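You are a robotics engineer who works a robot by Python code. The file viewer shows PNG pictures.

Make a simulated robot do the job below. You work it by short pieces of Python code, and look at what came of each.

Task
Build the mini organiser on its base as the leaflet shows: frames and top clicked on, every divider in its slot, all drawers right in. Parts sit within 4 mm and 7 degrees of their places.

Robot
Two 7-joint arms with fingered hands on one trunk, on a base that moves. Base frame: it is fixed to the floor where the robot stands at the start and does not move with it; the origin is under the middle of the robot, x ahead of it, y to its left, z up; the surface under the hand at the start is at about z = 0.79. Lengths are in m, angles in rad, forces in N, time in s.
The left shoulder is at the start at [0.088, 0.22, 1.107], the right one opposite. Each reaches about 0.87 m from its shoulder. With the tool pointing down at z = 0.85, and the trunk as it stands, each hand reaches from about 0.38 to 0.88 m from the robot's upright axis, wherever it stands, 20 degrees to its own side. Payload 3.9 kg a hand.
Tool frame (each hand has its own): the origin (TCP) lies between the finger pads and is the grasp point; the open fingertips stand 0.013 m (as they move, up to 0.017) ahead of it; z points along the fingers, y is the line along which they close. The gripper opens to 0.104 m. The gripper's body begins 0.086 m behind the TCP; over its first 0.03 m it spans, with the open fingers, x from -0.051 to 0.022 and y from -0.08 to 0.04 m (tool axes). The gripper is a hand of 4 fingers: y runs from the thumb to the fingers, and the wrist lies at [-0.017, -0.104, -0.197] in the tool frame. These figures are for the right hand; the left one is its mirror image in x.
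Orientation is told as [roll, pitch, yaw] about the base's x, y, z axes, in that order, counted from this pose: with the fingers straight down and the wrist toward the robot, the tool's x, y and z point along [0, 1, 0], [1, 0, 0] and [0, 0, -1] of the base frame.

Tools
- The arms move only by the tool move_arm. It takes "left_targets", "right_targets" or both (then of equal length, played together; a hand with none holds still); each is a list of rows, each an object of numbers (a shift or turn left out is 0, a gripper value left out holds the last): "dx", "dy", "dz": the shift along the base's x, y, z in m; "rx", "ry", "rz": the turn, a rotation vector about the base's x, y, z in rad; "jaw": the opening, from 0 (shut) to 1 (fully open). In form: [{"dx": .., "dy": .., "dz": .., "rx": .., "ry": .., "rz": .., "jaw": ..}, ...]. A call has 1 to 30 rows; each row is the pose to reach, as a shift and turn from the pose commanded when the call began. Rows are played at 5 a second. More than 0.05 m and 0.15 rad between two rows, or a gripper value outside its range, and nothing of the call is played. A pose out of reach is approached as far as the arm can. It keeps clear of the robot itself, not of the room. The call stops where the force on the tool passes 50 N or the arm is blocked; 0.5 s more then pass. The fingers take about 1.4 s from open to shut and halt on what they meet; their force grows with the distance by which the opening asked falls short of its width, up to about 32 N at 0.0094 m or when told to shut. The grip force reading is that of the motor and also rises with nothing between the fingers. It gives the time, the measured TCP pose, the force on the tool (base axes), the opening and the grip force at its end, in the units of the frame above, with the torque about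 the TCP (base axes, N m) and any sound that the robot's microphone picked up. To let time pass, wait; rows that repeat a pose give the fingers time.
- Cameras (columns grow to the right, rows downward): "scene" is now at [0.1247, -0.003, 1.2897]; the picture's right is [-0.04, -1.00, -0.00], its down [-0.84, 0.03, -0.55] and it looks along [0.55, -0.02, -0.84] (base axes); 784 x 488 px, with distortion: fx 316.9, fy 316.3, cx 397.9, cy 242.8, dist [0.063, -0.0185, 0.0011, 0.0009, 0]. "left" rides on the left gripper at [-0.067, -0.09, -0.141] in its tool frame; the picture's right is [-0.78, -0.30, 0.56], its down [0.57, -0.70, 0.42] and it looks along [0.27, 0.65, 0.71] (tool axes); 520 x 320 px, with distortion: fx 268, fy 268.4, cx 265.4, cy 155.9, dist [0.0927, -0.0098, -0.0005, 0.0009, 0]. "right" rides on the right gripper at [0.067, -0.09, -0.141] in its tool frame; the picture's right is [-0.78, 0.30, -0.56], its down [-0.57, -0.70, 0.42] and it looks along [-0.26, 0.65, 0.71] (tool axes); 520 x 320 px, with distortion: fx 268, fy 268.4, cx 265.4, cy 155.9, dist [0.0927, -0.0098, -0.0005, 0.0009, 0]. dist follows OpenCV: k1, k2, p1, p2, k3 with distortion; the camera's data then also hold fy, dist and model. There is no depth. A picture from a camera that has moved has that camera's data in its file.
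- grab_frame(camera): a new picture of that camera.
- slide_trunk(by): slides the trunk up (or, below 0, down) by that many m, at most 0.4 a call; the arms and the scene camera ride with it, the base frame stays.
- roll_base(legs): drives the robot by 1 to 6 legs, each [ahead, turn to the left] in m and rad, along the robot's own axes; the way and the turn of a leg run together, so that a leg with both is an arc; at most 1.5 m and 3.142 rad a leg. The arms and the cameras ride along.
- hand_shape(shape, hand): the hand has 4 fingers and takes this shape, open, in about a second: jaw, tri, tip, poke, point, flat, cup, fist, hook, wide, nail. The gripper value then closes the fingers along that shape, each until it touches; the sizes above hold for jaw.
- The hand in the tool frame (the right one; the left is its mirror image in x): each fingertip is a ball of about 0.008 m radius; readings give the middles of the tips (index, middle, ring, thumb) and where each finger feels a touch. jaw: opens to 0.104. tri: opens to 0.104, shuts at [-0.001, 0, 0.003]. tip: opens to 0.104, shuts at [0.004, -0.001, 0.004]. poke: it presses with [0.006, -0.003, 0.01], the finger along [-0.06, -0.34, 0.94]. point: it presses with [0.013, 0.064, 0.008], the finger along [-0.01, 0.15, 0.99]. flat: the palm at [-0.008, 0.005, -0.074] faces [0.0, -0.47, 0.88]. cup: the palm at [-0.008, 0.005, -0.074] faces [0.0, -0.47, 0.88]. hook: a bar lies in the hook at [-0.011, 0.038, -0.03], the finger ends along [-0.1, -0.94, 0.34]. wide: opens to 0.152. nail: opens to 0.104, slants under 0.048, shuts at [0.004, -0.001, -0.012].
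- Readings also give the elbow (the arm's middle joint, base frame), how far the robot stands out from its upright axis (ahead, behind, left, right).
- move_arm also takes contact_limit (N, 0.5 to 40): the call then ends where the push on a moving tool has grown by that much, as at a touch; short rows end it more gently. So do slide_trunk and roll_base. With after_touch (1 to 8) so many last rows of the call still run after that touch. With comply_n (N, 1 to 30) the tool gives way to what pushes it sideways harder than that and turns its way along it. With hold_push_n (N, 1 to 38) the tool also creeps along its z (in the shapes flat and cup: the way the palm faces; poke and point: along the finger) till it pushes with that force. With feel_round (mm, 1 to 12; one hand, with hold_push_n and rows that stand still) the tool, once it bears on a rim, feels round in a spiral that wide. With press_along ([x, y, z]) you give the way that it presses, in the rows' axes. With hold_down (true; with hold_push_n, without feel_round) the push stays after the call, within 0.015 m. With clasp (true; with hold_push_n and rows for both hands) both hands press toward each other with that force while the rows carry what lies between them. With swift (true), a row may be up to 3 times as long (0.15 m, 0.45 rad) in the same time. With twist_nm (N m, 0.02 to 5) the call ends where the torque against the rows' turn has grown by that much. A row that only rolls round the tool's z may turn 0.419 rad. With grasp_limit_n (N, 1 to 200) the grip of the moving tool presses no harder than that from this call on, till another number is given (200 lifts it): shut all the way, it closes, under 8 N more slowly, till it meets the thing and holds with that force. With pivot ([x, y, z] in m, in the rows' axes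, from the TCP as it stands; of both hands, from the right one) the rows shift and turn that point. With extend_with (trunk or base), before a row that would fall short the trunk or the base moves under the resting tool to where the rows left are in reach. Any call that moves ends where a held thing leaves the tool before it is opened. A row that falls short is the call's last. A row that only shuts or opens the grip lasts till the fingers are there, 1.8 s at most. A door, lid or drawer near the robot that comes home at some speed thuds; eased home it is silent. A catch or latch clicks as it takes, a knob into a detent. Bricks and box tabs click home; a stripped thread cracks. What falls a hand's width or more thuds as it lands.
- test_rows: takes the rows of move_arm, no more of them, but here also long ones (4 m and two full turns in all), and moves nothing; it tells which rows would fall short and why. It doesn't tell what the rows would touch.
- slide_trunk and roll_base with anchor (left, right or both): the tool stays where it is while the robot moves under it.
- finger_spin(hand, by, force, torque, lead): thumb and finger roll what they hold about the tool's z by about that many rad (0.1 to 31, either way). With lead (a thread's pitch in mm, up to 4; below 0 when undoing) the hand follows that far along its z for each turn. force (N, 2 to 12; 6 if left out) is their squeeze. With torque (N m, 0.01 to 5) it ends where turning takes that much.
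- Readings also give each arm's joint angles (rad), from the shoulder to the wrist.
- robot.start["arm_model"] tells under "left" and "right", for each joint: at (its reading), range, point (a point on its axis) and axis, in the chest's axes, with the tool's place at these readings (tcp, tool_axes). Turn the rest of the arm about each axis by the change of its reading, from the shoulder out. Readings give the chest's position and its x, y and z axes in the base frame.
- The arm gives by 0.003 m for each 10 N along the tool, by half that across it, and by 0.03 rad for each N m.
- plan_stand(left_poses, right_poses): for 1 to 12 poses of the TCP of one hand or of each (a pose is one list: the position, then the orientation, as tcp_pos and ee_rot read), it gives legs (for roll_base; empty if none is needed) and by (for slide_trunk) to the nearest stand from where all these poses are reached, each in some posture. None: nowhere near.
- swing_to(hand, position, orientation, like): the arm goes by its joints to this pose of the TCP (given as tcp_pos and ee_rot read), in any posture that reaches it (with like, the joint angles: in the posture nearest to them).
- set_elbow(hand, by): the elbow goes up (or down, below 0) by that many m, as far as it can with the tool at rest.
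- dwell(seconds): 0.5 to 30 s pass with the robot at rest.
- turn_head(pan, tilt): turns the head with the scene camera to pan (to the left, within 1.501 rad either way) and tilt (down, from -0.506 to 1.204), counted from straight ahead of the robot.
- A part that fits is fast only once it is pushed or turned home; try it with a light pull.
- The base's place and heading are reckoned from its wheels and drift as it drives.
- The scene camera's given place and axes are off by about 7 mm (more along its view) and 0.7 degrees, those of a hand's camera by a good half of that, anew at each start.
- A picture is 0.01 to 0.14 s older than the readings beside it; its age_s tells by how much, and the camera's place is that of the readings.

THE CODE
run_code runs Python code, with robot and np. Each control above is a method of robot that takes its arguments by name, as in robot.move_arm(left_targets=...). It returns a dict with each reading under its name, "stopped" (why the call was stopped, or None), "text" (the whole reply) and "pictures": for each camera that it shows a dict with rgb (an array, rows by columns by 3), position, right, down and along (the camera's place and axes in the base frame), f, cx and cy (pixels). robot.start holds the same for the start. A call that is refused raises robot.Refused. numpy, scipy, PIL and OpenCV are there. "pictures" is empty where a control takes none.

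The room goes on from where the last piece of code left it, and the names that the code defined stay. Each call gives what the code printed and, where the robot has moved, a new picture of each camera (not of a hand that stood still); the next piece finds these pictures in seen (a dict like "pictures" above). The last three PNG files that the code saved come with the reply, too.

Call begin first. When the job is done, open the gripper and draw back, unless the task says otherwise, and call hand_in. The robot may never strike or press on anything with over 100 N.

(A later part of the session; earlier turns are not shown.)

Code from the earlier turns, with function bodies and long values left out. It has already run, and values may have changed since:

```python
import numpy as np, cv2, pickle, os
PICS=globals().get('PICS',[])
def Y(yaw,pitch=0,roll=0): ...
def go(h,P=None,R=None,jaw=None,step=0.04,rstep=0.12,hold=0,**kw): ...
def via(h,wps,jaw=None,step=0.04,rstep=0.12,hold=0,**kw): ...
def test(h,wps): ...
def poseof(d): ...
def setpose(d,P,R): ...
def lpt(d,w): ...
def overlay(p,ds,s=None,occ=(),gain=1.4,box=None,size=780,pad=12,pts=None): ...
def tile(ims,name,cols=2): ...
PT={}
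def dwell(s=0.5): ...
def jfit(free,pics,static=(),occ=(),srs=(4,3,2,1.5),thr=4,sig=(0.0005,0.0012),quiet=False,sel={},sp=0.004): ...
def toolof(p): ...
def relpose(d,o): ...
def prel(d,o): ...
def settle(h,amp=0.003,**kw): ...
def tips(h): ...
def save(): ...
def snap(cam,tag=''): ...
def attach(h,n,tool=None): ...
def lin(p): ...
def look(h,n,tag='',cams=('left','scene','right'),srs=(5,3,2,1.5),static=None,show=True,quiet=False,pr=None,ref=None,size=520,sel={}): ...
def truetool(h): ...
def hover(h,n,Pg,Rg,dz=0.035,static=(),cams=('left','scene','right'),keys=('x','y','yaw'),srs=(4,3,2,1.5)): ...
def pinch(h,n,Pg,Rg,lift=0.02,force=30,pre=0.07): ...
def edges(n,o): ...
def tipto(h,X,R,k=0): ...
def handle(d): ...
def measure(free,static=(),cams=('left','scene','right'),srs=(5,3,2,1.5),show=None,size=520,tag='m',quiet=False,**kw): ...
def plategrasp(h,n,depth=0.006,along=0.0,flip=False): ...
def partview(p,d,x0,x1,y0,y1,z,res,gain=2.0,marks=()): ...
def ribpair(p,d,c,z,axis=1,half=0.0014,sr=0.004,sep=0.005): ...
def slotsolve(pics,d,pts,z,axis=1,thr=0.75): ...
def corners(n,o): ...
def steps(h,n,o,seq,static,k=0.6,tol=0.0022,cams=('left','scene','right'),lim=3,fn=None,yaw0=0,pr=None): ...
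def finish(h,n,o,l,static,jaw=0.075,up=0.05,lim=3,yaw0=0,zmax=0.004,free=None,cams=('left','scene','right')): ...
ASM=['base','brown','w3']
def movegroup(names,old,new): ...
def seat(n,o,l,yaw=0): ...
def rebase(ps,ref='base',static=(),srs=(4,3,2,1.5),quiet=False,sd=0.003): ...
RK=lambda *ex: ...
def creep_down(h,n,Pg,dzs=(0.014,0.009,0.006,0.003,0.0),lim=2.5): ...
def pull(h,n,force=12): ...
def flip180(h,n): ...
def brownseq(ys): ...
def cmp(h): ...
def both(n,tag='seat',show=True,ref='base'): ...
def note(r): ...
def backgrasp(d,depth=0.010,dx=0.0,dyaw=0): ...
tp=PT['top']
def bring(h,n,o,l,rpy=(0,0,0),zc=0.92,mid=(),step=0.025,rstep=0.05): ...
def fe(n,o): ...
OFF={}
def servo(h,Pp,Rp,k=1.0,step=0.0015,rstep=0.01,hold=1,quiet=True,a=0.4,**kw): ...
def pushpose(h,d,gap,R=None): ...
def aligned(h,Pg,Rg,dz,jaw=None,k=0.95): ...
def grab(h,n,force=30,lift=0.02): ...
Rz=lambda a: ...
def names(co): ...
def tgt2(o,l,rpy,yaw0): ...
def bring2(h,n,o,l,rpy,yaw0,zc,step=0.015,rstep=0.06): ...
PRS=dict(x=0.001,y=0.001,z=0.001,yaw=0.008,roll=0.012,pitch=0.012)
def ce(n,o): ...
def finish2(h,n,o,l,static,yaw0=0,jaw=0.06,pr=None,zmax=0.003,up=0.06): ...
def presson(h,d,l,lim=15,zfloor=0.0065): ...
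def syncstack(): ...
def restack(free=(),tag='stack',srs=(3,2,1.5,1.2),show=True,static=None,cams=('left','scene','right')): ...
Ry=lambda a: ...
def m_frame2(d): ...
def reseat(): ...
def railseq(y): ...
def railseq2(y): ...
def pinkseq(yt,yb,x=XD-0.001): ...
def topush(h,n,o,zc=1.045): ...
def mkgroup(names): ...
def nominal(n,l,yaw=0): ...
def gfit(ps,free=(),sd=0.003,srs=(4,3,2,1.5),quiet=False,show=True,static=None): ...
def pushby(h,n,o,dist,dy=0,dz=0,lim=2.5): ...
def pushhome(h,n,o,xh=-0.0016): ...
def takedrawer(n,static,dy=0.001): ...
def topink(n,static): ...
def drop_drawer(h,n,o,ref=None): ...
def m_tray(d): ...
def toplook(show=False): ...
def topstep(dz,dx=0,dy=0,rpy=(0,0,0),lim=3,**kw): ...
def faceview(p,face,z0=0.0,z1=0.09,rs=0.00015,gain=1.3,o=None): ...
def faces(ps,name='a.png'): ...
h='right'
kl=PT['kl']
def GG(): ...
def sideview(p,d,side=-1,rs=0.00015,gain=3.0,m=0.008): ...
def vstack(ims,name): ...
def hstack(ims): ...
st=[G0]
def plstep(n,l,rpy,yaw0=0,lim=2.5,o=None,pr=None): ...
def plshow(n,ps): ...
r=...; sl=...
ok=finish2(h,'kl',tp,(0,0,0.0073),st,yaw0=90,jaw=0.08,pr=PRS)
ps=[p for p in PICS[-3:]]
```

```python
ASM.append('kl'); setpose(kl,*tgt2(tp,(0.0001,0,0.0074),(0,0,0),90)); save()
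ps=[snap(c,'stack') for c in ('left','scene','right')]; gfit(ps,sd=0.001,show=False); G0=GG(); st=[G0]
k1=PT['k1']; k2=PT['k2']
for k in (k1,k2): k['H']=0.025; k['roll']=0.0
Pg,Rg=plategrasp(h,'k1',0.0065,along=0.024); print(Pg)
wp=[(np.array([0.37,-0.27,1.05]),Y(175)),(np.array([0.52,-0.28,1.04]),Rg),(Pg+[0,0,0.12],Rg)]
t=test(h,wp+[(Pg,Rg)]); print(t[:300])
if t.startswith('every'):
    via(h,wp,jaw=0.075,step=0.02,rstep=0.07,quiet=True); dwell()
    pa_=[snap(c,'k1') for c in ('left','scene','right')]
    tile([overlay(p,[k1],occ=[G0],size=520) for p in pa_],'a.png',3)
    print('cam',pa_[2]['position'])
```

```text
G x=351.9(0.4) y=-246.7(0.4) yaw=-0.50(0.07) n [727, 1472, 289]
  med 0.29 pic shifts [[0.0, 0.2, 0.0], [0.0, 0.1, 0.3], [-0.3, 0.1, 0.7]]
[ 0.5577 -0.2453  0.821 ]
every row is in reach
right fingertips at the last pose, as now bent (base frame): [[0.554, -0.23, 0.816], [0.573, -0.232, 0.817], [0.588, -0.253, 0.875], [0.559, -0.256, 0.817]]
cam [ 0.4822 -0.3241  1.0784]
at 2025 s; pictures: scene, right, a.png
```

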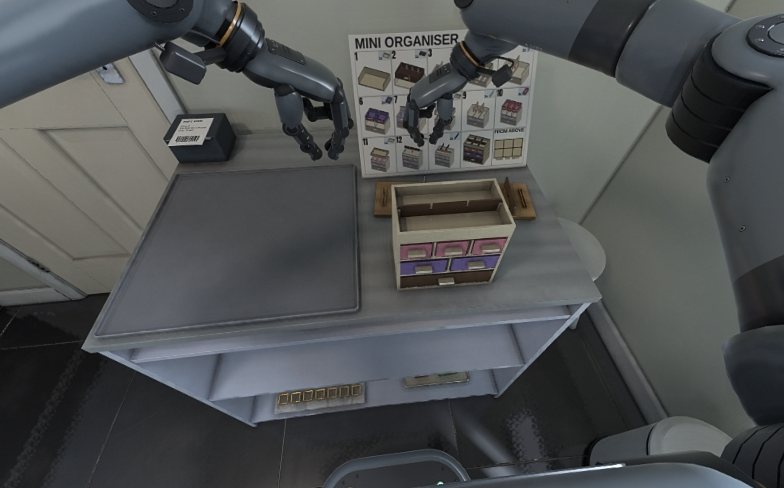

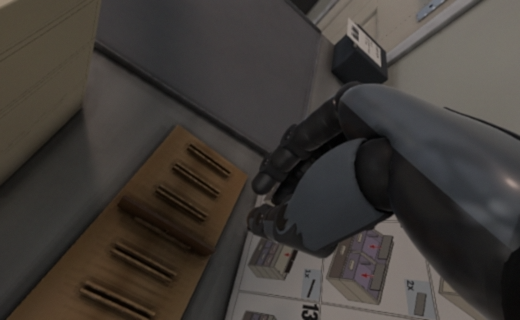

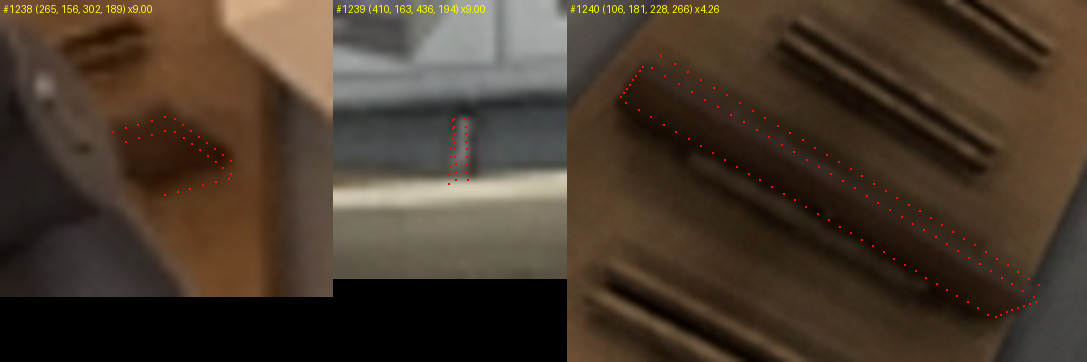

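```python
go(h,Pg+[0,0,0.06],Rg,step=0.015,quiet=True); settle(h,0.002); dwell(); pb_=[snap('right','k1')]
ps=hover(h,'k1',Pg,Rg,dz=0.033,static=[G0],keys=dict(x=0.002,y=0.002,yaw=0.01))
t2=dict(k1); jfit([(t2,dict(x=0.002,y=0.002,yaw=0.01,roll=0.03,H=0.002,D=0.002))],pa_+pb_+ps,static=[G0],occ=[G0,t2],srs=(3,2,1.5))
vstack([sideview(p,t2,gain=3.5) for p in (pa_[2],pb_[0],ps[2])],'b.png')
```

```text
ferr [ 2.29  2.96 -0.75 -0.43 -0.96  0.67]
  k1 x=533.7(0.4) y=-243.6(0.5) yaw=-7.10(0.40) n [21, 20, 53]
  med 0.3 pic shifts [[0.2, 0.1, 0.2], [0.1, 0.1, 0.3], [0.3, 0.2, 0.3]]
tips in part [[17.6, 16.2, 49.4], [36.8, 16.5, 50.6], [56.0, -1.8, 108.3], [26.4, -9.8, 51.0]]
  k1 x=533.9(0.4) y=-243.3(0.4) yaw=-6.98(0.31) roll=0.60(1.08) H=24.8(1.0) D=99.3(0.7) n [23, 20, 63, 65, 21, 20, 50]
  med 0.31 pic shifts [[0.3, 0.4, 0.3], [0.0, 0.1, 0.4], [0.2, -0.2, 0.0], [-0.3, 0.1, -0.1], [0.2, 0.1, 0.2], [0.1, 0.1, 0.3], [0.3, 0.2, 0.3]]
at 2033 s; pictures: scene, right, a.png, b.png
```

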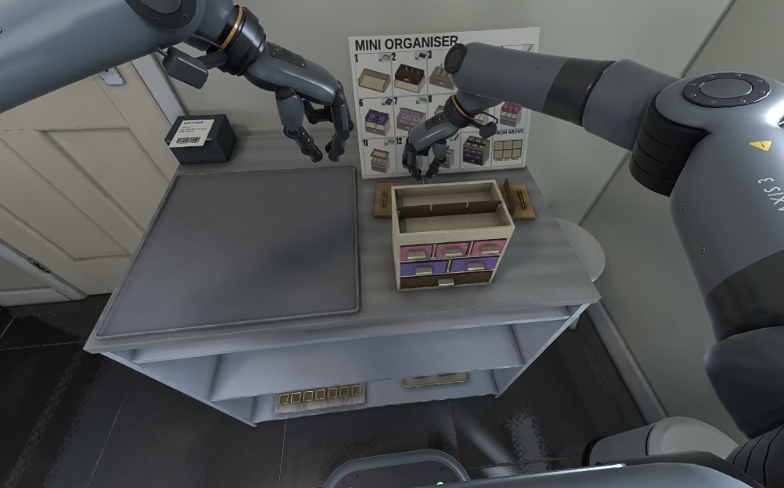

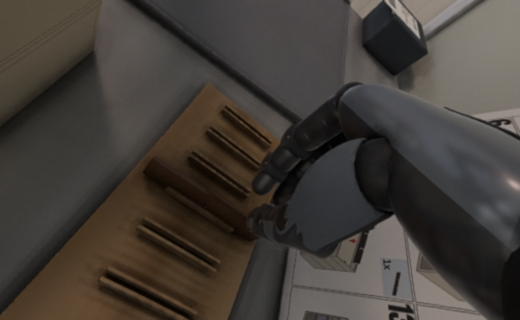

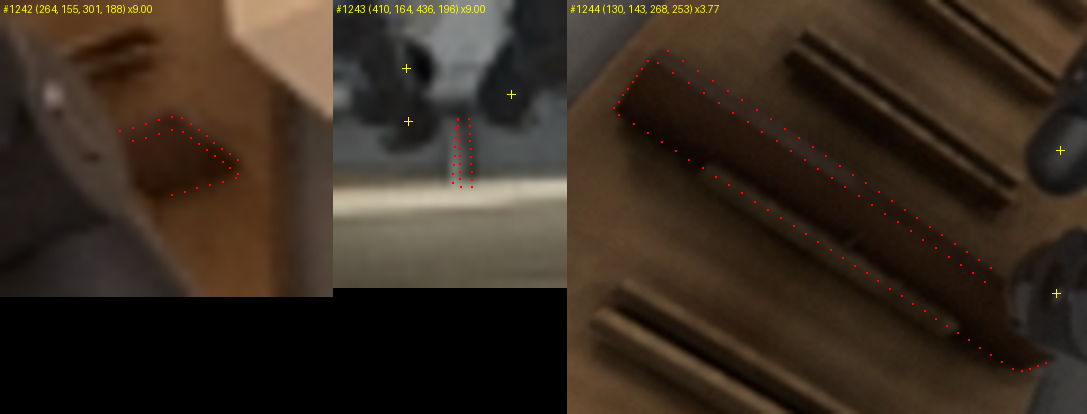

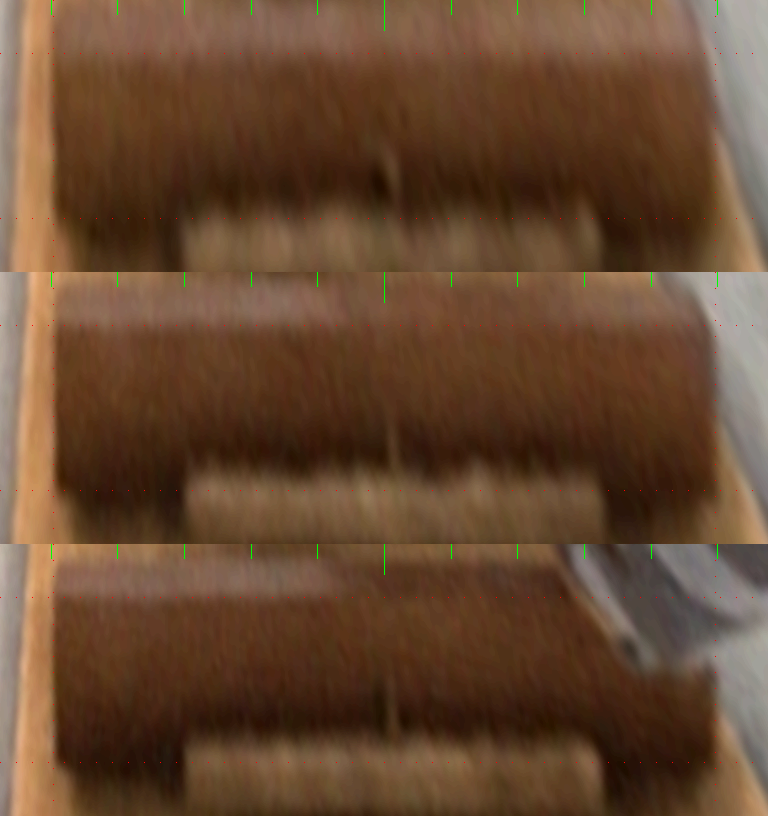

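```python
k1.update(x=t2['x'],y=t2['y'],yaw=t2['yaw'],roll=0.0,D=0.099,H=0.025)
Pg,Rg=plategrasp(h,'k1',0.006,along=0.0235); Pg=Pg+[0,0,0.001]
Pc=aligned(h,Pg,Rg,0.022)
ok=creep_down(h,'k1',Pc,dzs=(0.018,0.013,0.008,0.004,0.0)); print(ok)
t=lpt(k1,tips(h))*1000
if ok and abs(t[3,0]-23.5)<2:
    ok=pull(h,'k1'); print(ok)
    ps=look(h,'k1',static=[G0],ref=tp,show=False); cmp(h); print((lpt(k1,tips(h))*1000).round(1))
    tile([overlay(p,[k1],occ=[G0,k1],size=520) for p in ps],'a.png',3)
```

```text
offset [ 2.4  2.5 -0.7]
0.018 idx [15.4 10.6 37. ] mid [34.6 10.9 38.1] thumb [ 24.2 -15.4  38.6] [0.1, 0.4, 0.0] []
0.013 idx [14.8 11.  31.9] mid [34.1 11.3 33. ] thumb [ 23.6 -15.   33.5] [-0.2, 0.0, 0.1] []
0.008 idx [14.6 12.7 26.5] mid [33.9 13.  27.6] thumb [ 23.5 -13.4  28.1] [0.8, 0.0, 0.0] []
0.004 idx [15.9 12.7 22.6] mid [35.2 13.  23.7] thumb [ 24.7 -13.3  24.2] [-0.6, -0.3, 0.7] []
0.0 idx [16.4 11.9 19.1] mid [35.7 12.2 20.2] thumb [ 25.2 -14.1  20.6] [-0.2, 0.5, 0.4] []
True
right_finger_gap: 0.0 | right_grip_force: 12.0 | right_fingertips: [[0.0063, 0.0055, 0.0041], [-0.0117, 0.007, 0.0029], [-0.0296, -0.007, -0.0621], [0.0005, -0.0077, 0.0021]] | right_touch: [[0.0065, 0.0006, 0.0037], [-0.0108, 0.0, 0.0032], -, [0.0002, -0.0015, 0.0036]]
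right t=2045 P=[ 0.5576 -0.246   0.8716] rpy=[-1.   0.2 83.5] err=[ 2.7  2.5 -0.9] rerr=[-0.3 -0.9  0.5] F=[0.2, -0.7, -0.6] T=[0.02, 0.05, -0.03] gap=0.0 grip=12.3
right_finger_gap: 0.0 | right_grip_force: 11.4 | right_fingertips: [[0.0063, 0.0055, 0.0041], [-0.0117, 0.007, 0.0029], [-0.0295, -0.0051, -0.0646], [0.0005, -0.0077, 0.0021]] | right_touch: [[0.0073, 0.0008, 0.0036], [-0.01, 0.0016, 0.0031], -, [0.0, -0.0023, 0.0033]]
True
  k1 x=532.1(0.5) y=-245.0(0.7) z=851.3(1.3) yaw=-6.96(0.95) roll=-3.41(1.15) pitch=-0.41(1.56) n [14, 37, 47]
  med 0.3 pic shifts [[0.2, -0.0, 0.3], [0.0, 0.1, 0.3], [0.1, 0.1, 0.1]]
  k1 in top: xyz=[180.2   3.2 -76.4] rpy=[-3.41 -0.41 -6.45]
  true-cmd [ 2.   3.1 -0.9] [-0.37 -0.98  0.51]  fused-cmd [ 2.   3.2 -1. ] [-0.4  -0.94  0.52]  inhand [25.  -2.4 19.9] [ -3.17   0.6  -90.48]
[[18.4  7.3 16.3]
 [36.4  8.8 17.8]
 [53.6 -6.8 84.7]
 [24.3 -6.  17.7]]
at 2046 s; pictures: scene, right, a.png
```

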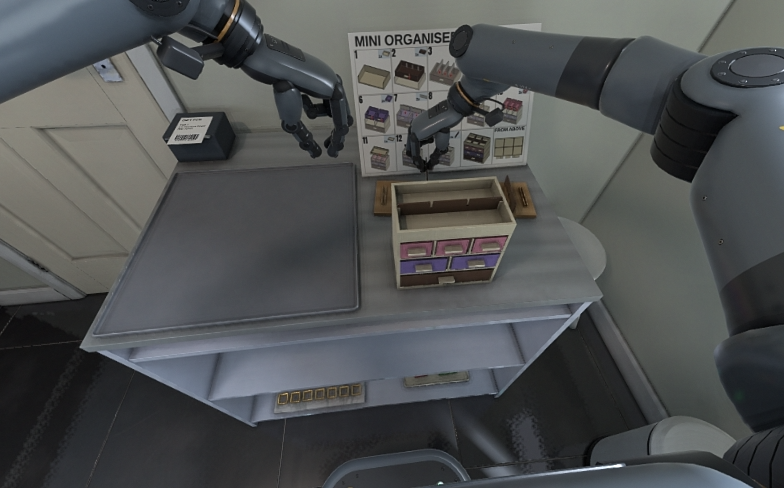

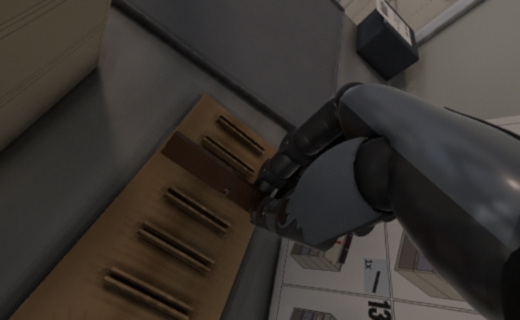

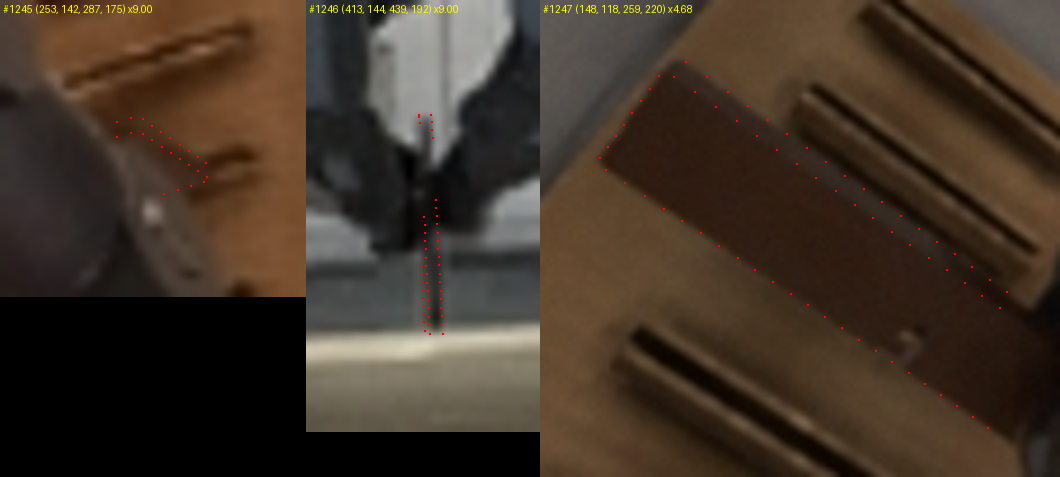

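```python
go('left',np.array([0.39,-0.025,1.045]),Y(-75),step=0.01,quiet=True); settle('left',0.002)
YK=0.0296
ok=bring2(h,'k1',tp,(0,YK,0.050),(0,0,0),0,zc=0.99); print(ok)
if ok:
    st=[G0,kl]
    ps=look(h,'k1',static=st,ref=tp,show=False); cmp(h); corners('k1',tp)
    tile([overlay(p,[k1,kl],occ=[G0,kl,k1],size=780) for p in ps],'a.png',2)
```

```text
right t=2056 P=[ 0.3794 -0.214   0.9971] rpy=[-1.7 -2.8 90.5] err=[ 2.4  1.9 -0.9] rerr=[-0.4 -1.   0.4] F=[-0.1, 0.9, -0.2] T=[0.01, -0.01, -0.01] gap=0.0 grip=11.8
right_finger_gap: 0.0 | right_grip_force: 11.9 | right_fingertips: [[0.0063, 0.0055, 0.0041], [-0.0105, 0.0072, 0.0044], [-0.03, -0.004, -0.0648], [0.0005, -0.0077, 0.0021]] | right_touch: [[0.0072, 0.0, 0.0048], [-0.0103, 0.0008, 0.0033], -, [-0.0007, -0.0015, 0.0027]]
True
  k1 x=355.8(0.4) y=-216.2(0.4) z=974.3(0.4) yaw=0.79(0.66) roll=-2.59(1.25) pitch=-0.16(0.70) n [55, 56, 34]
  med 0.31 pic shifts [[0.1, -0.4, 0.0], [0.0, 0.1, 0.4], [-0.3, 0.3, 0.3]]
  k1 in top: xyz=[ 3.6 30.6 46.6] rpy=[-2.59 -0.16  1.3 ]
  true-cmd [ 3.5  1.9 -0.9] [-0.39 -0.9   0.42]  fused-cmd [ 3.1  2.3 -0.4] [-0.39 -0.89  0.44]  inhand [25.3 -3.1 22. ] [ -5.35   1.38 -89.65]
     bottom corners [[-45.9, 29.4, 46.5], [53.1, 31.7, 46.8]]
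at 2060 s; pictures: scene, right, left, a.png
```

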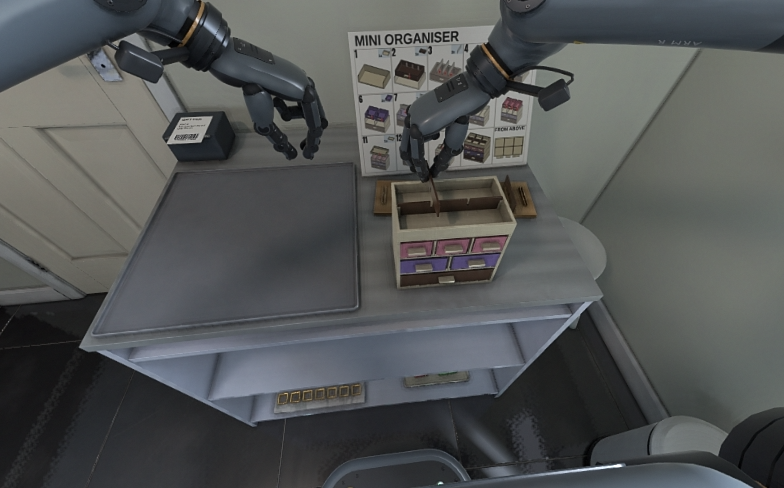

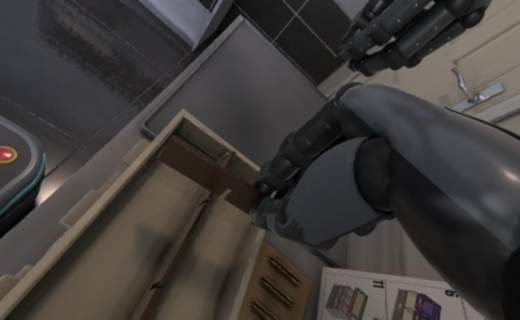

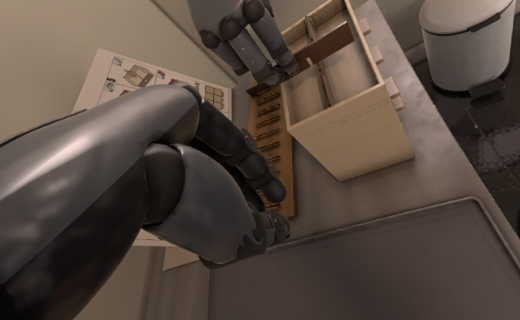

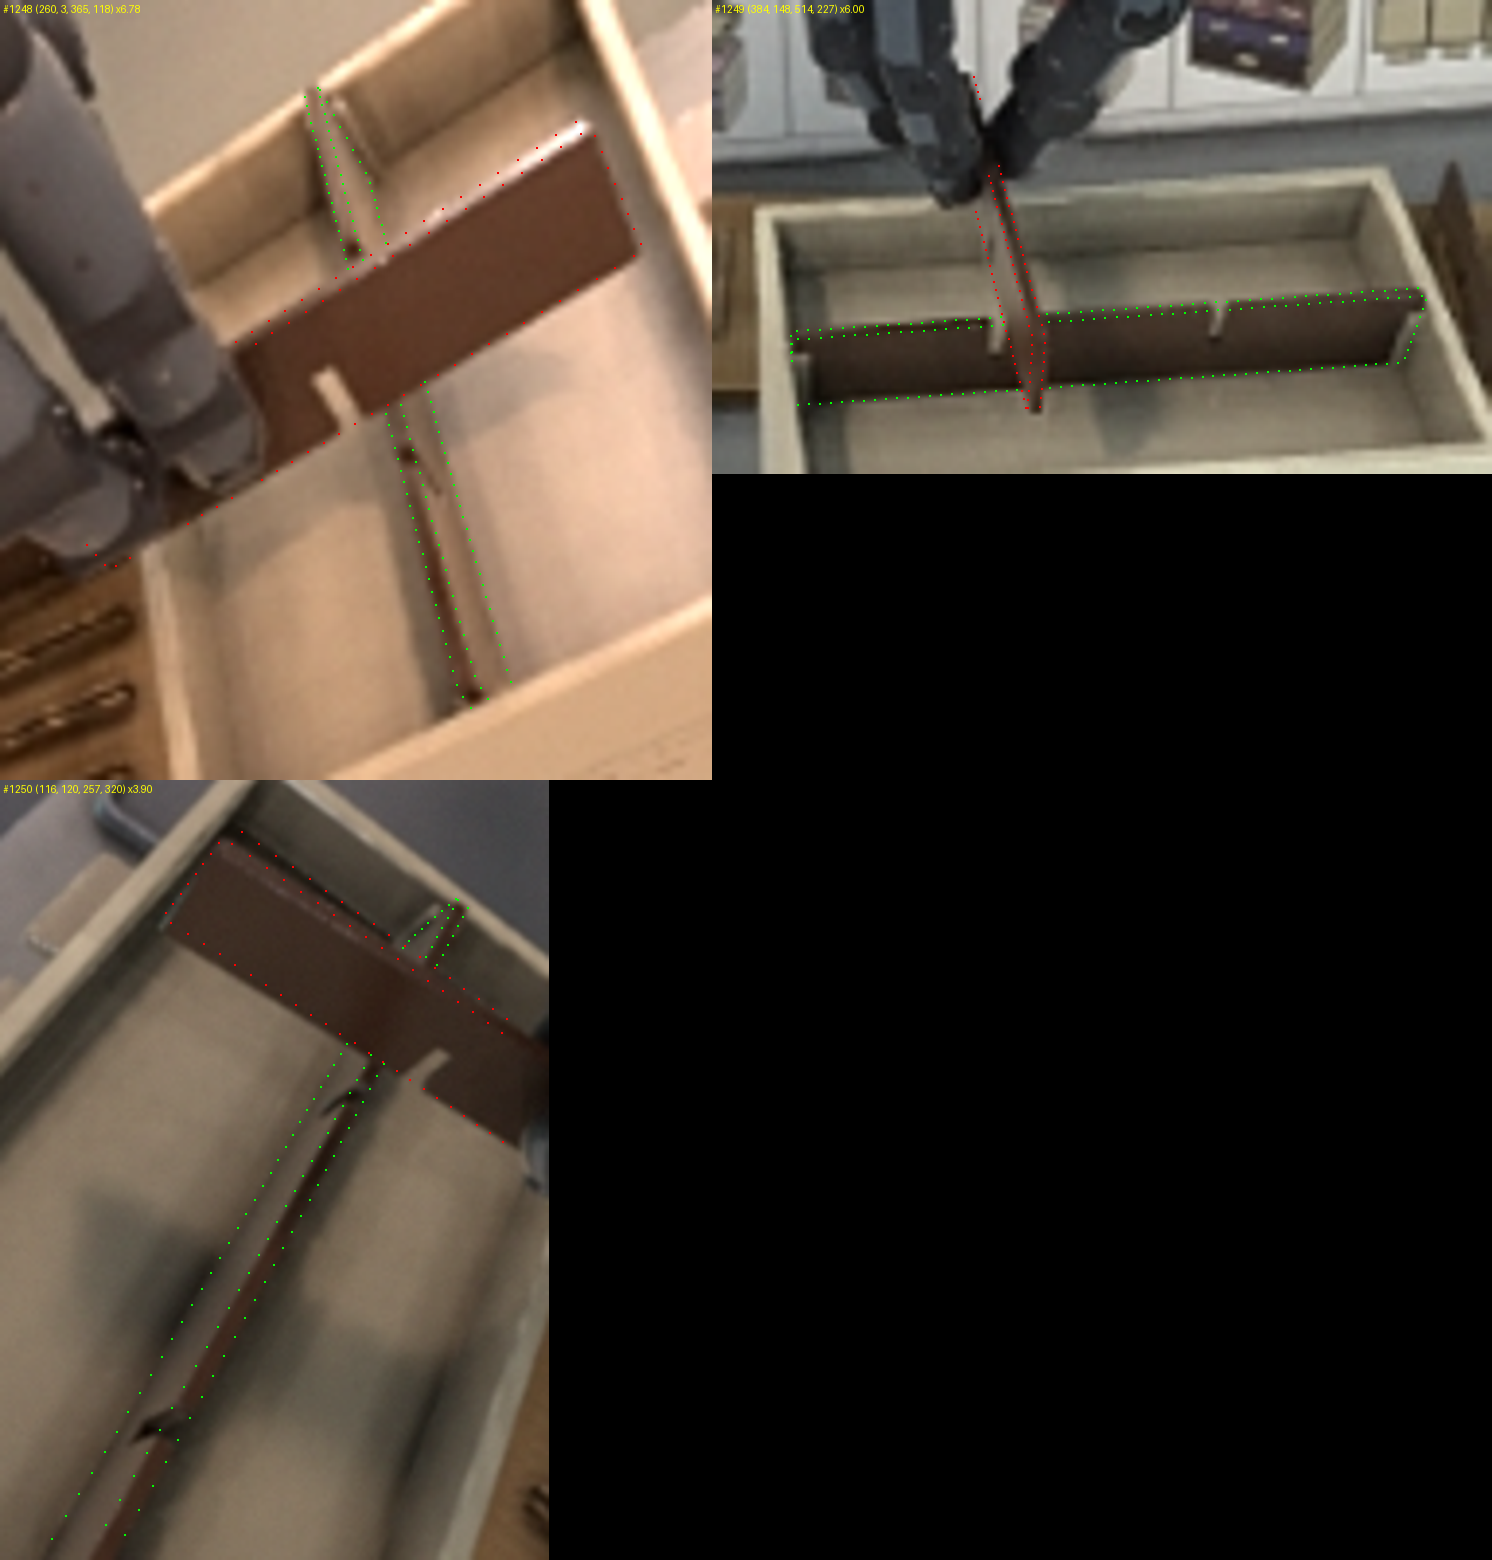

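```python
t2=dict(k1); t2['yaw']+=0.02; t2['y']-=0.0005
jfit([(t2,['x','y','z','yaw','roll','pitch'])],ps,static=st,occ=[G0,kl,t2],srs=(2,1.5,1.2)); prel(t2,tp)
k1.update(t2); attach(h,'k1',toolof(ps[2])); OFF.pop(h,None)
PRK=dict(x=0.001,y=0.001,z=0.001,yaw=0.015,roll=0.025,pitch=0.015)
for z in (0.043,0.039,0.0365):
    ps,c,sl,r=plstep('k1',(0,YK,z),(0,0,0),0,pr=PRK)
cmp(h)
tile([overlay(p,[k1],occ=[G0,kl,k1],size=780,pad=15) for p in ps],'a.png',2)
```

```text
k1 x=356.2(0.4) y=-216.3(0.3) z=973.8(0.4) yaw=2.21(0.48) roll=-2.33(0.91) pitch=-1.65(0.64) n [53, 58, 45]
  med 0.3 pic shifts [[0.1, -0.3, 0.1], [0.1, 0.1, 0.3], [-0.2, 0.2, 0.3]]
  k1 in top: xyz=[ 4.1 30.4 46.1] rpy=[-2.33 -1.65  2.72]
  k1 in top: xyz=[-0.5 30.6 43. ] rpy=[ 0.51  0.09 -0.41]
     bottom corners [[-50.0, 31.0, 43.1], [49.0, 30.2, 42.9]]
     slip y [ 0.4 -0.3] z [-1.5 -0.7] F [-0.5, -0.6, 0.0]
  k1 in top: xyz=[-1.  30.5 38.2] rpy=[ 0.02  0.33 -0.05]
     bottom corners [[-50.5, 30.5, 38.5], [48.5, 30.5, 37.9]]
     slip y [ 0.  -0.3] z [-0.3  0.1] F [-0.3, -1.0, 0.2]
  k1 in top: xyz=[ 0.8 29.7 36.6] rpy=[ 0.13 -0.22 -0.05]
     bottom corners [[-48.7, 29.8, 36.5], [50.3, 29.7, 36.8]]
     slip y [-0.  -0.1] z [-0.  -0.1] F [0.4, -0.8, -0.2]
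  true-cmd [ 3.3  2.6 -1. ] [-0.18 -1.08  0.29]  fused-cmd [ 3.7  2.9 -0. ] [-0.17 -1.1   0.32]  inhand [25.5 -3.4 21.2] [ -4.81   0.62 -88.77]
at 2064 s; pictures: scene, right, a.png
```

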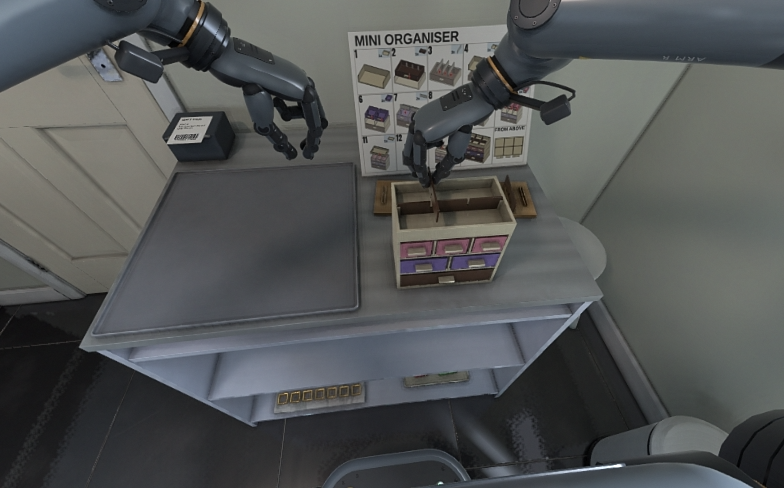

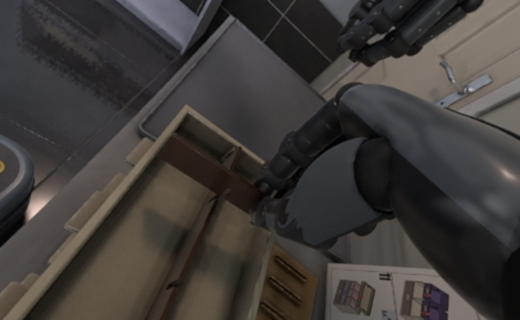

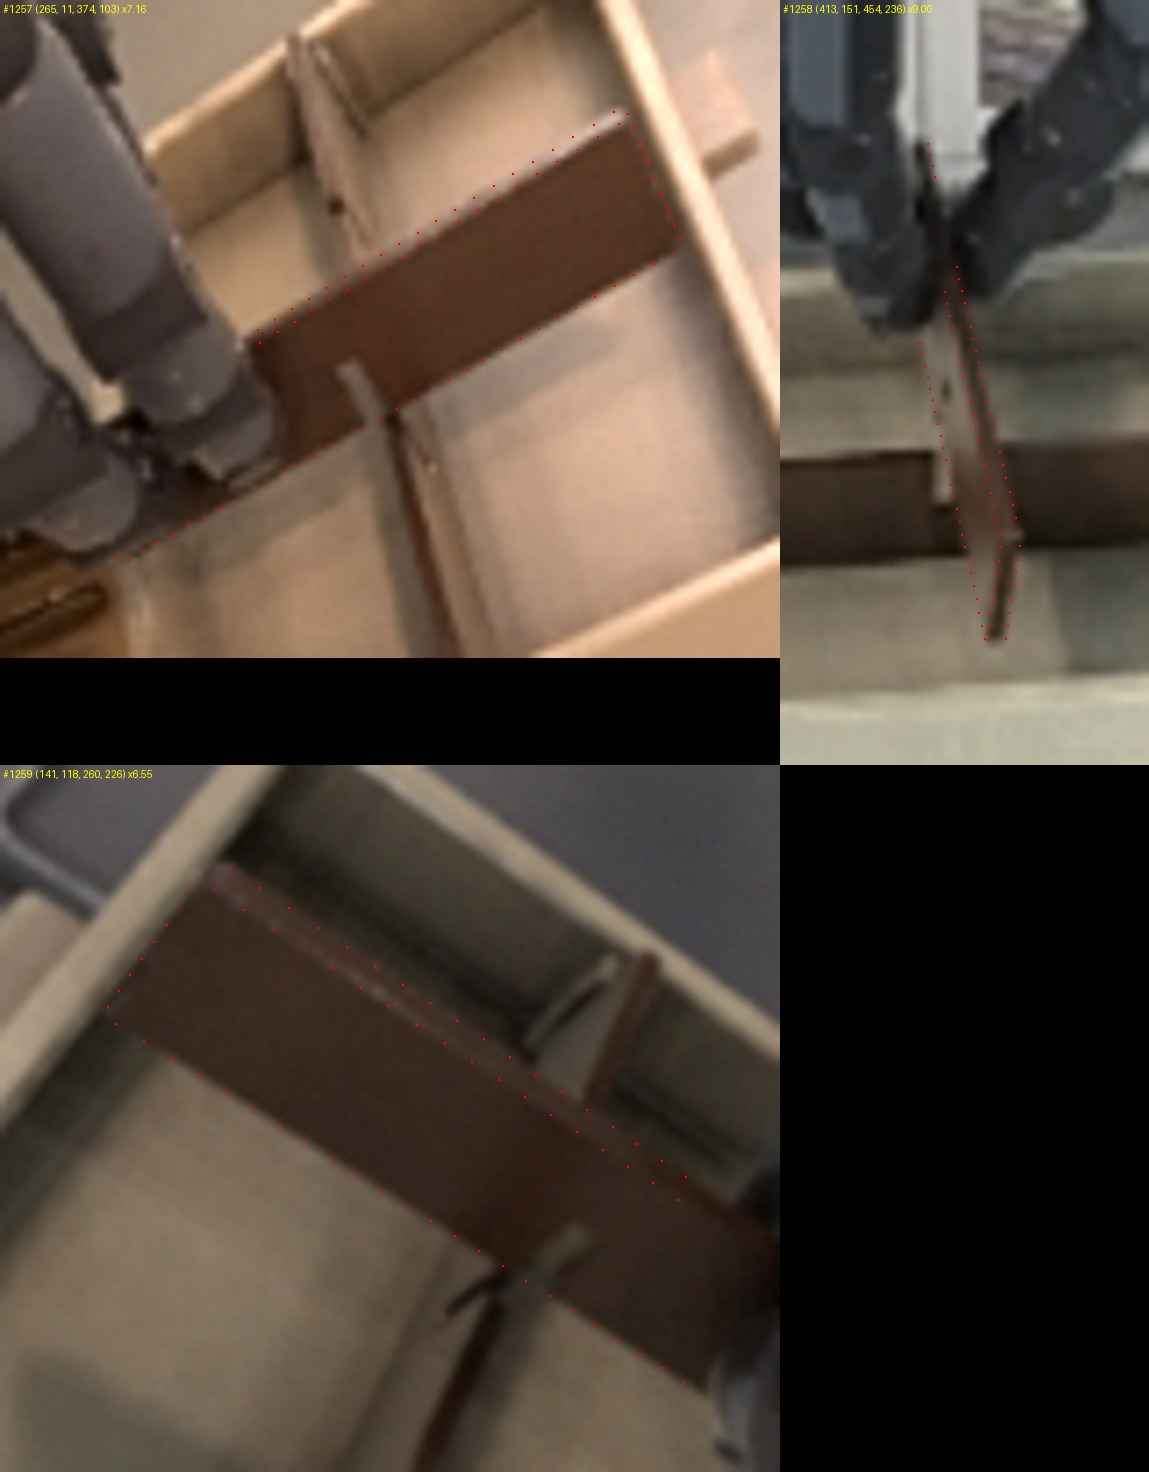

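```python
for it in range(4):
    ps,c,sl,r=plstep('k1',(0.0001,YK,0.0345),(0,-1.2,0),0,pr=PRK)
    l=relpose(k1,tp)[0]
    if abs(l[0]-0.0001)<0.0005 and abs(l[1]-YK)<0.0005: break
ps,c,sl,r=plstep('k1',(0.0001,YK,0.031),(0,-1.2,0),0,pr=PRK)
cmp(h)
tile([overlay(p,[k1],occ=[G0,kl,k1],size=520,pad=15) for p in ps],'a.png',3)
vstack([sideview(ps[0],k1,side=1,gain=1.4,m=0.012),sideview(ps[2],k1,side=-1,gain=2.5,m=0.012)],'b.png')
```

```text
k1 in top: xyz=[-0.4 29.1 34.5] rpy=[ 0.18 -1.18 -0.06]
     bottom corners [[-49.9, 29.1, 33.4], [49.1, 29.0, 35.5]]
     slip y [-0.2 -0.1] z [-0.2 -0.3] F [0.0, 0.0, -0.2]
  k1 in top: xyz=[ 0.1 29.9 33.9] rpy=[ 0.15 -1.25 -0.1 ]
     bottom corners [[-49.4, 30.0, 32.8], [49.5, 29.8, 35.0]]
     slip y [0. 0.] z [ 0. -0.] F [-0.1, 0.2, 0.0]
  k1 in top: xyz=[ 0.1 30.2 30.8] rpy=[-0.38 -1.12 -0.08]
     bottom corners [[-49.4, 30.2, 29.8], [49.6, 30.1, 31.8]]
     slip y [-0.1 -0. ] z [0.1 0.1] F [0.9, -0.6, 0.8]
  true-cmd [ 3.1  3.1 -1.6] [-0.4  -0.9   0.13]  fused-cmd [ 3.1  3.4 -0.9] [-0.37 -0.9   0.12]  inhand [26.4 -3.6 21.1] [ -4.76   0.58 -88.75]
at 2067 s; pictures: scene, right, a.png, b.png
```

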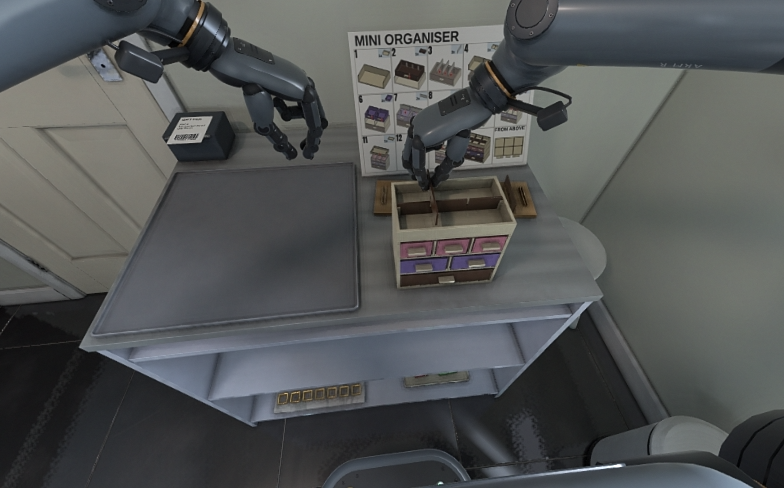

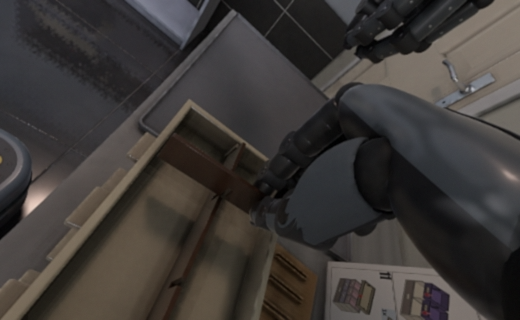

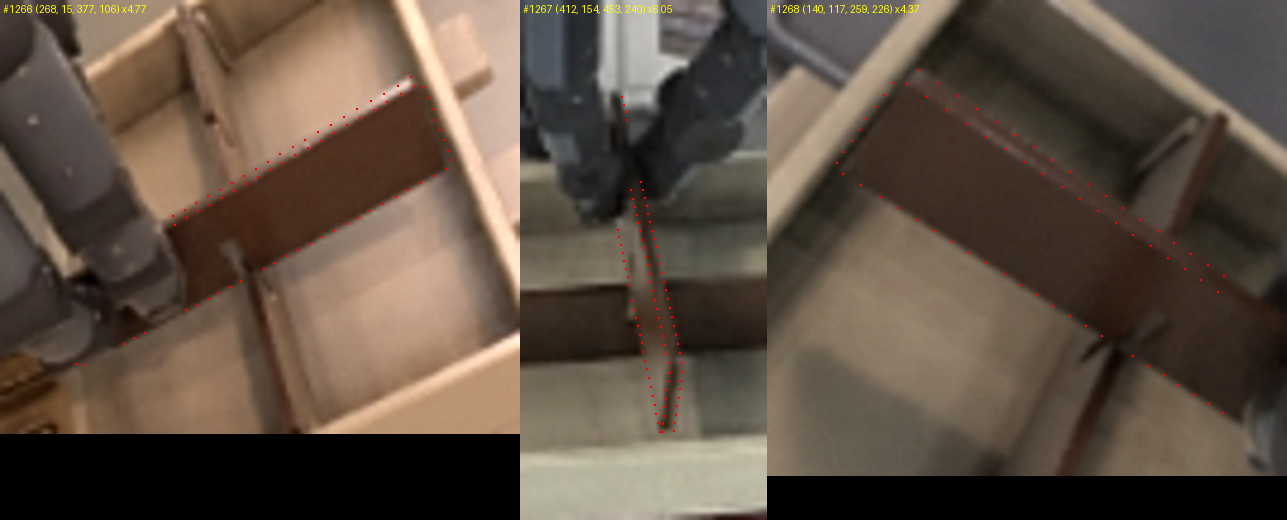

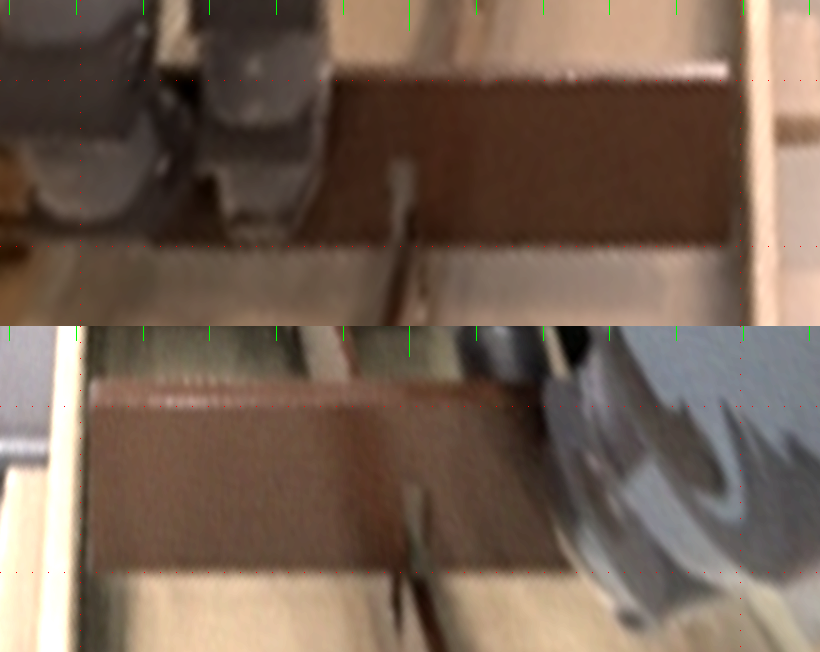

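```python
P_,R_=poseof(k1); setpose(k1,P_+R_[:,0]*0.0012,R_); attach(h,'k1',toolof(ps[2])); cmp(h)
PRK2=dict(x=0.00015,y=0.0007,z=0.001,yaw=0.012,roll=0.02,pitch=0.012)
def kviews(n,ps,name='a.png'):
    d=PT[n]; vstack([sideview(ps[0],d,side=1,gain=1.4,m=0.012,rs=0.0001),sideview(ps[2],d,side=-1,gain=2.5,m=0.012,rs=0.0001)],name)
ps,c,sl,r=plstep('k1',(0.0,YK,0.0305),(0,-1.2,0),0,pr=PRK2); cmp(h)
kviews('k1',ps)
```

```text
true-cmd [ 3.1  3.1 -1.6] [-0.4  -0.9   0.13]  fused-cmd [ 3.1  3.4 -0.9] [-0.37 -0.9   0.12]  inhand [25.2 -3.5 21.1] [ -4.76   0.58 -88.75]
  k1 in top: xyz=[-1.  29.7 30.5] rpy=[ 0.1  -1.15 -0.06]
     bottom corners [[-50.5, 29.8, 29.5], [48.5, 29.7, 31.4]]
     slip y [0.2 0.2] z [0.2 0.2] F [-0.4, 0.8, -0.3]
  true-cmd [ 2.3  2.5 -1.4] [-0.12 -0.91  0.17]  fused-cmd [ 2.   3.  -0.8] [-0.12 -0.88  0.18]  inhand [25.6 -3.4 21.3] [ -4.74   0.6  -88.78]
at 2068 s; pictures: scene, a.png
```

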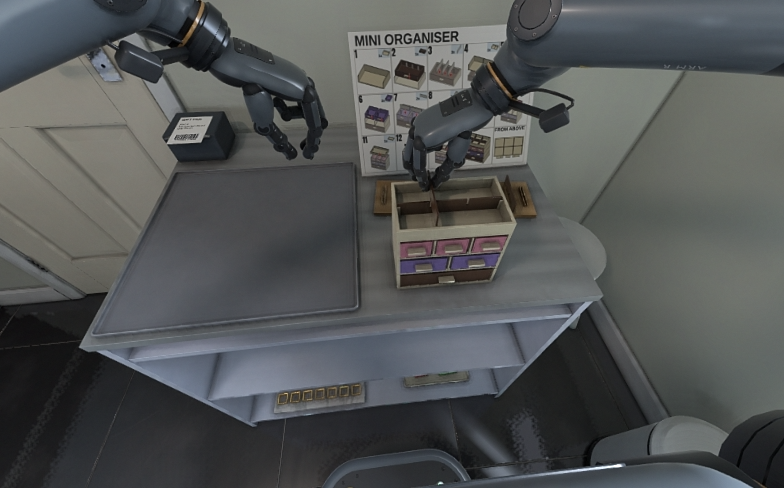

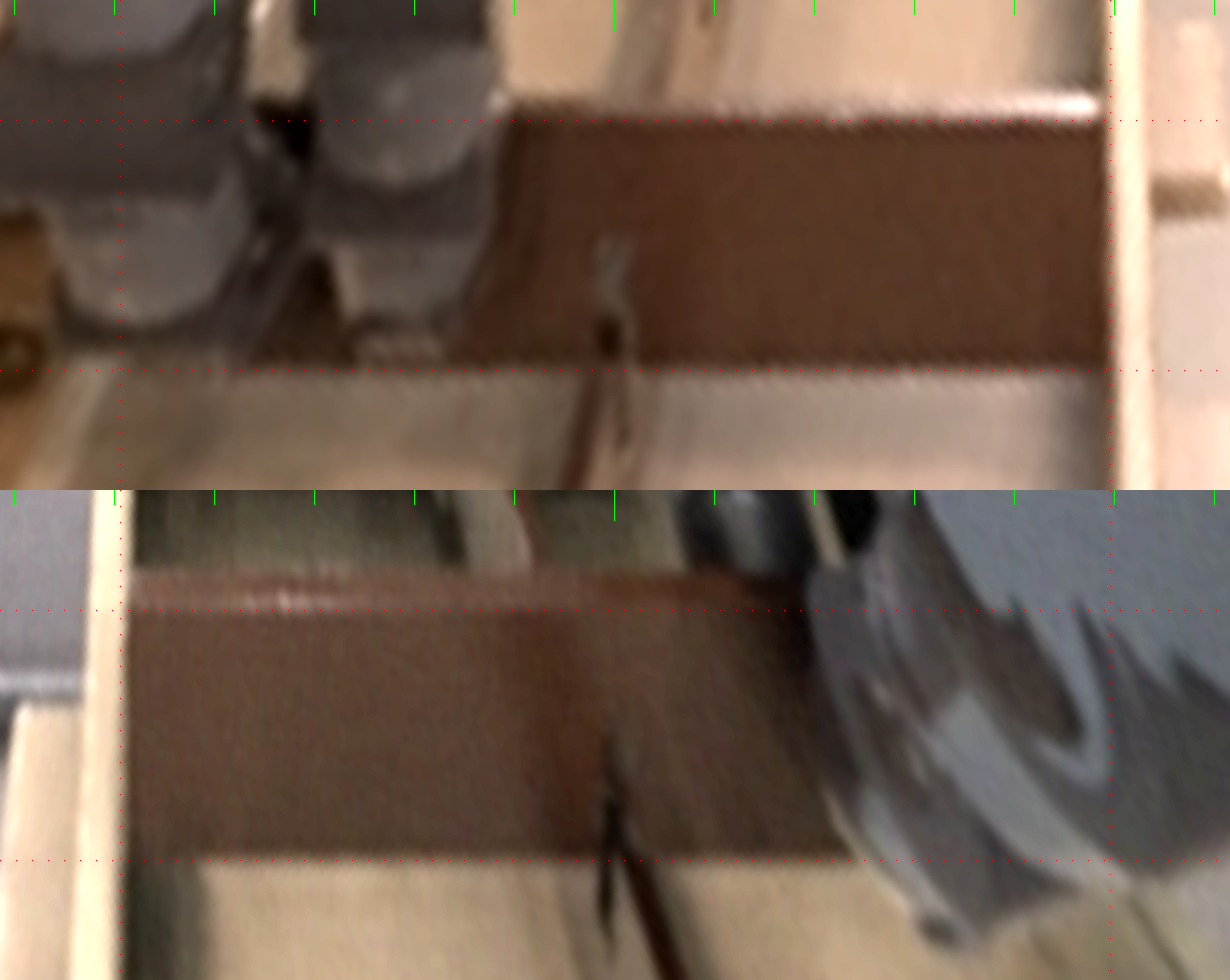

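```python
ps,c,sl,r=plstep('k1',(0.0,YK,0.0285),(0,-1.2,0),0,pr=PRK2); cmp(h)
if abs(sl[:,2]).max()<1.0 and not r['stopped']:
    ps,c,sl,r=plstep('k1',(-0.0002,YK,0.026),(0,-0.8,0),0,pr=PRK2); cmp(h)
kviews('k1',ps)
```

```text
k1 in top: xyz=[-0.5 28.6 28.3] rpy=[-0.03 -1.17 -0.2 ]
     bottom corners [[-50.0, 28.8, 27.3], [49.0, 28.4, 29.3]]
     slip y [-0.1 -0.3] z [-0.1 -0.3] F [0.4, 0.0, -0.6]
  true-cmd [ 2.3  1.8 -1.9] [-0.11 -0.8   0.14]  fused-cmd [ 2.3  1.2 -1.6] [-0.1  -0.82  0.14]  inhand [25.6 -3.6 21.1] [ -4.84   0.5  -88.92]
  k1 in top: xyz=[-0.4 29.4 26.2] rpy=[ 0.31 -0.73  0.26]
     bottom corners [[-49.9, 29.2, 25.5], [49.1, 29.6, 26.8]]
     slip y [-0.1  0.1] z [-0.2 -0.2] F [-0.2, -0.3, -0.6]
  true-cmd [ 2.1  2.1 -1.7] [ 0.01 -0.76  0.34]  fused-cmd [ 2.4  2.7 -1.1] [ 0.04 -0.8   0.33]  inhand [25.3 -3.5 20.9] [ -4.69   0.47 -88.82]
at 2070 s; pictures: scene, right, a.png
```

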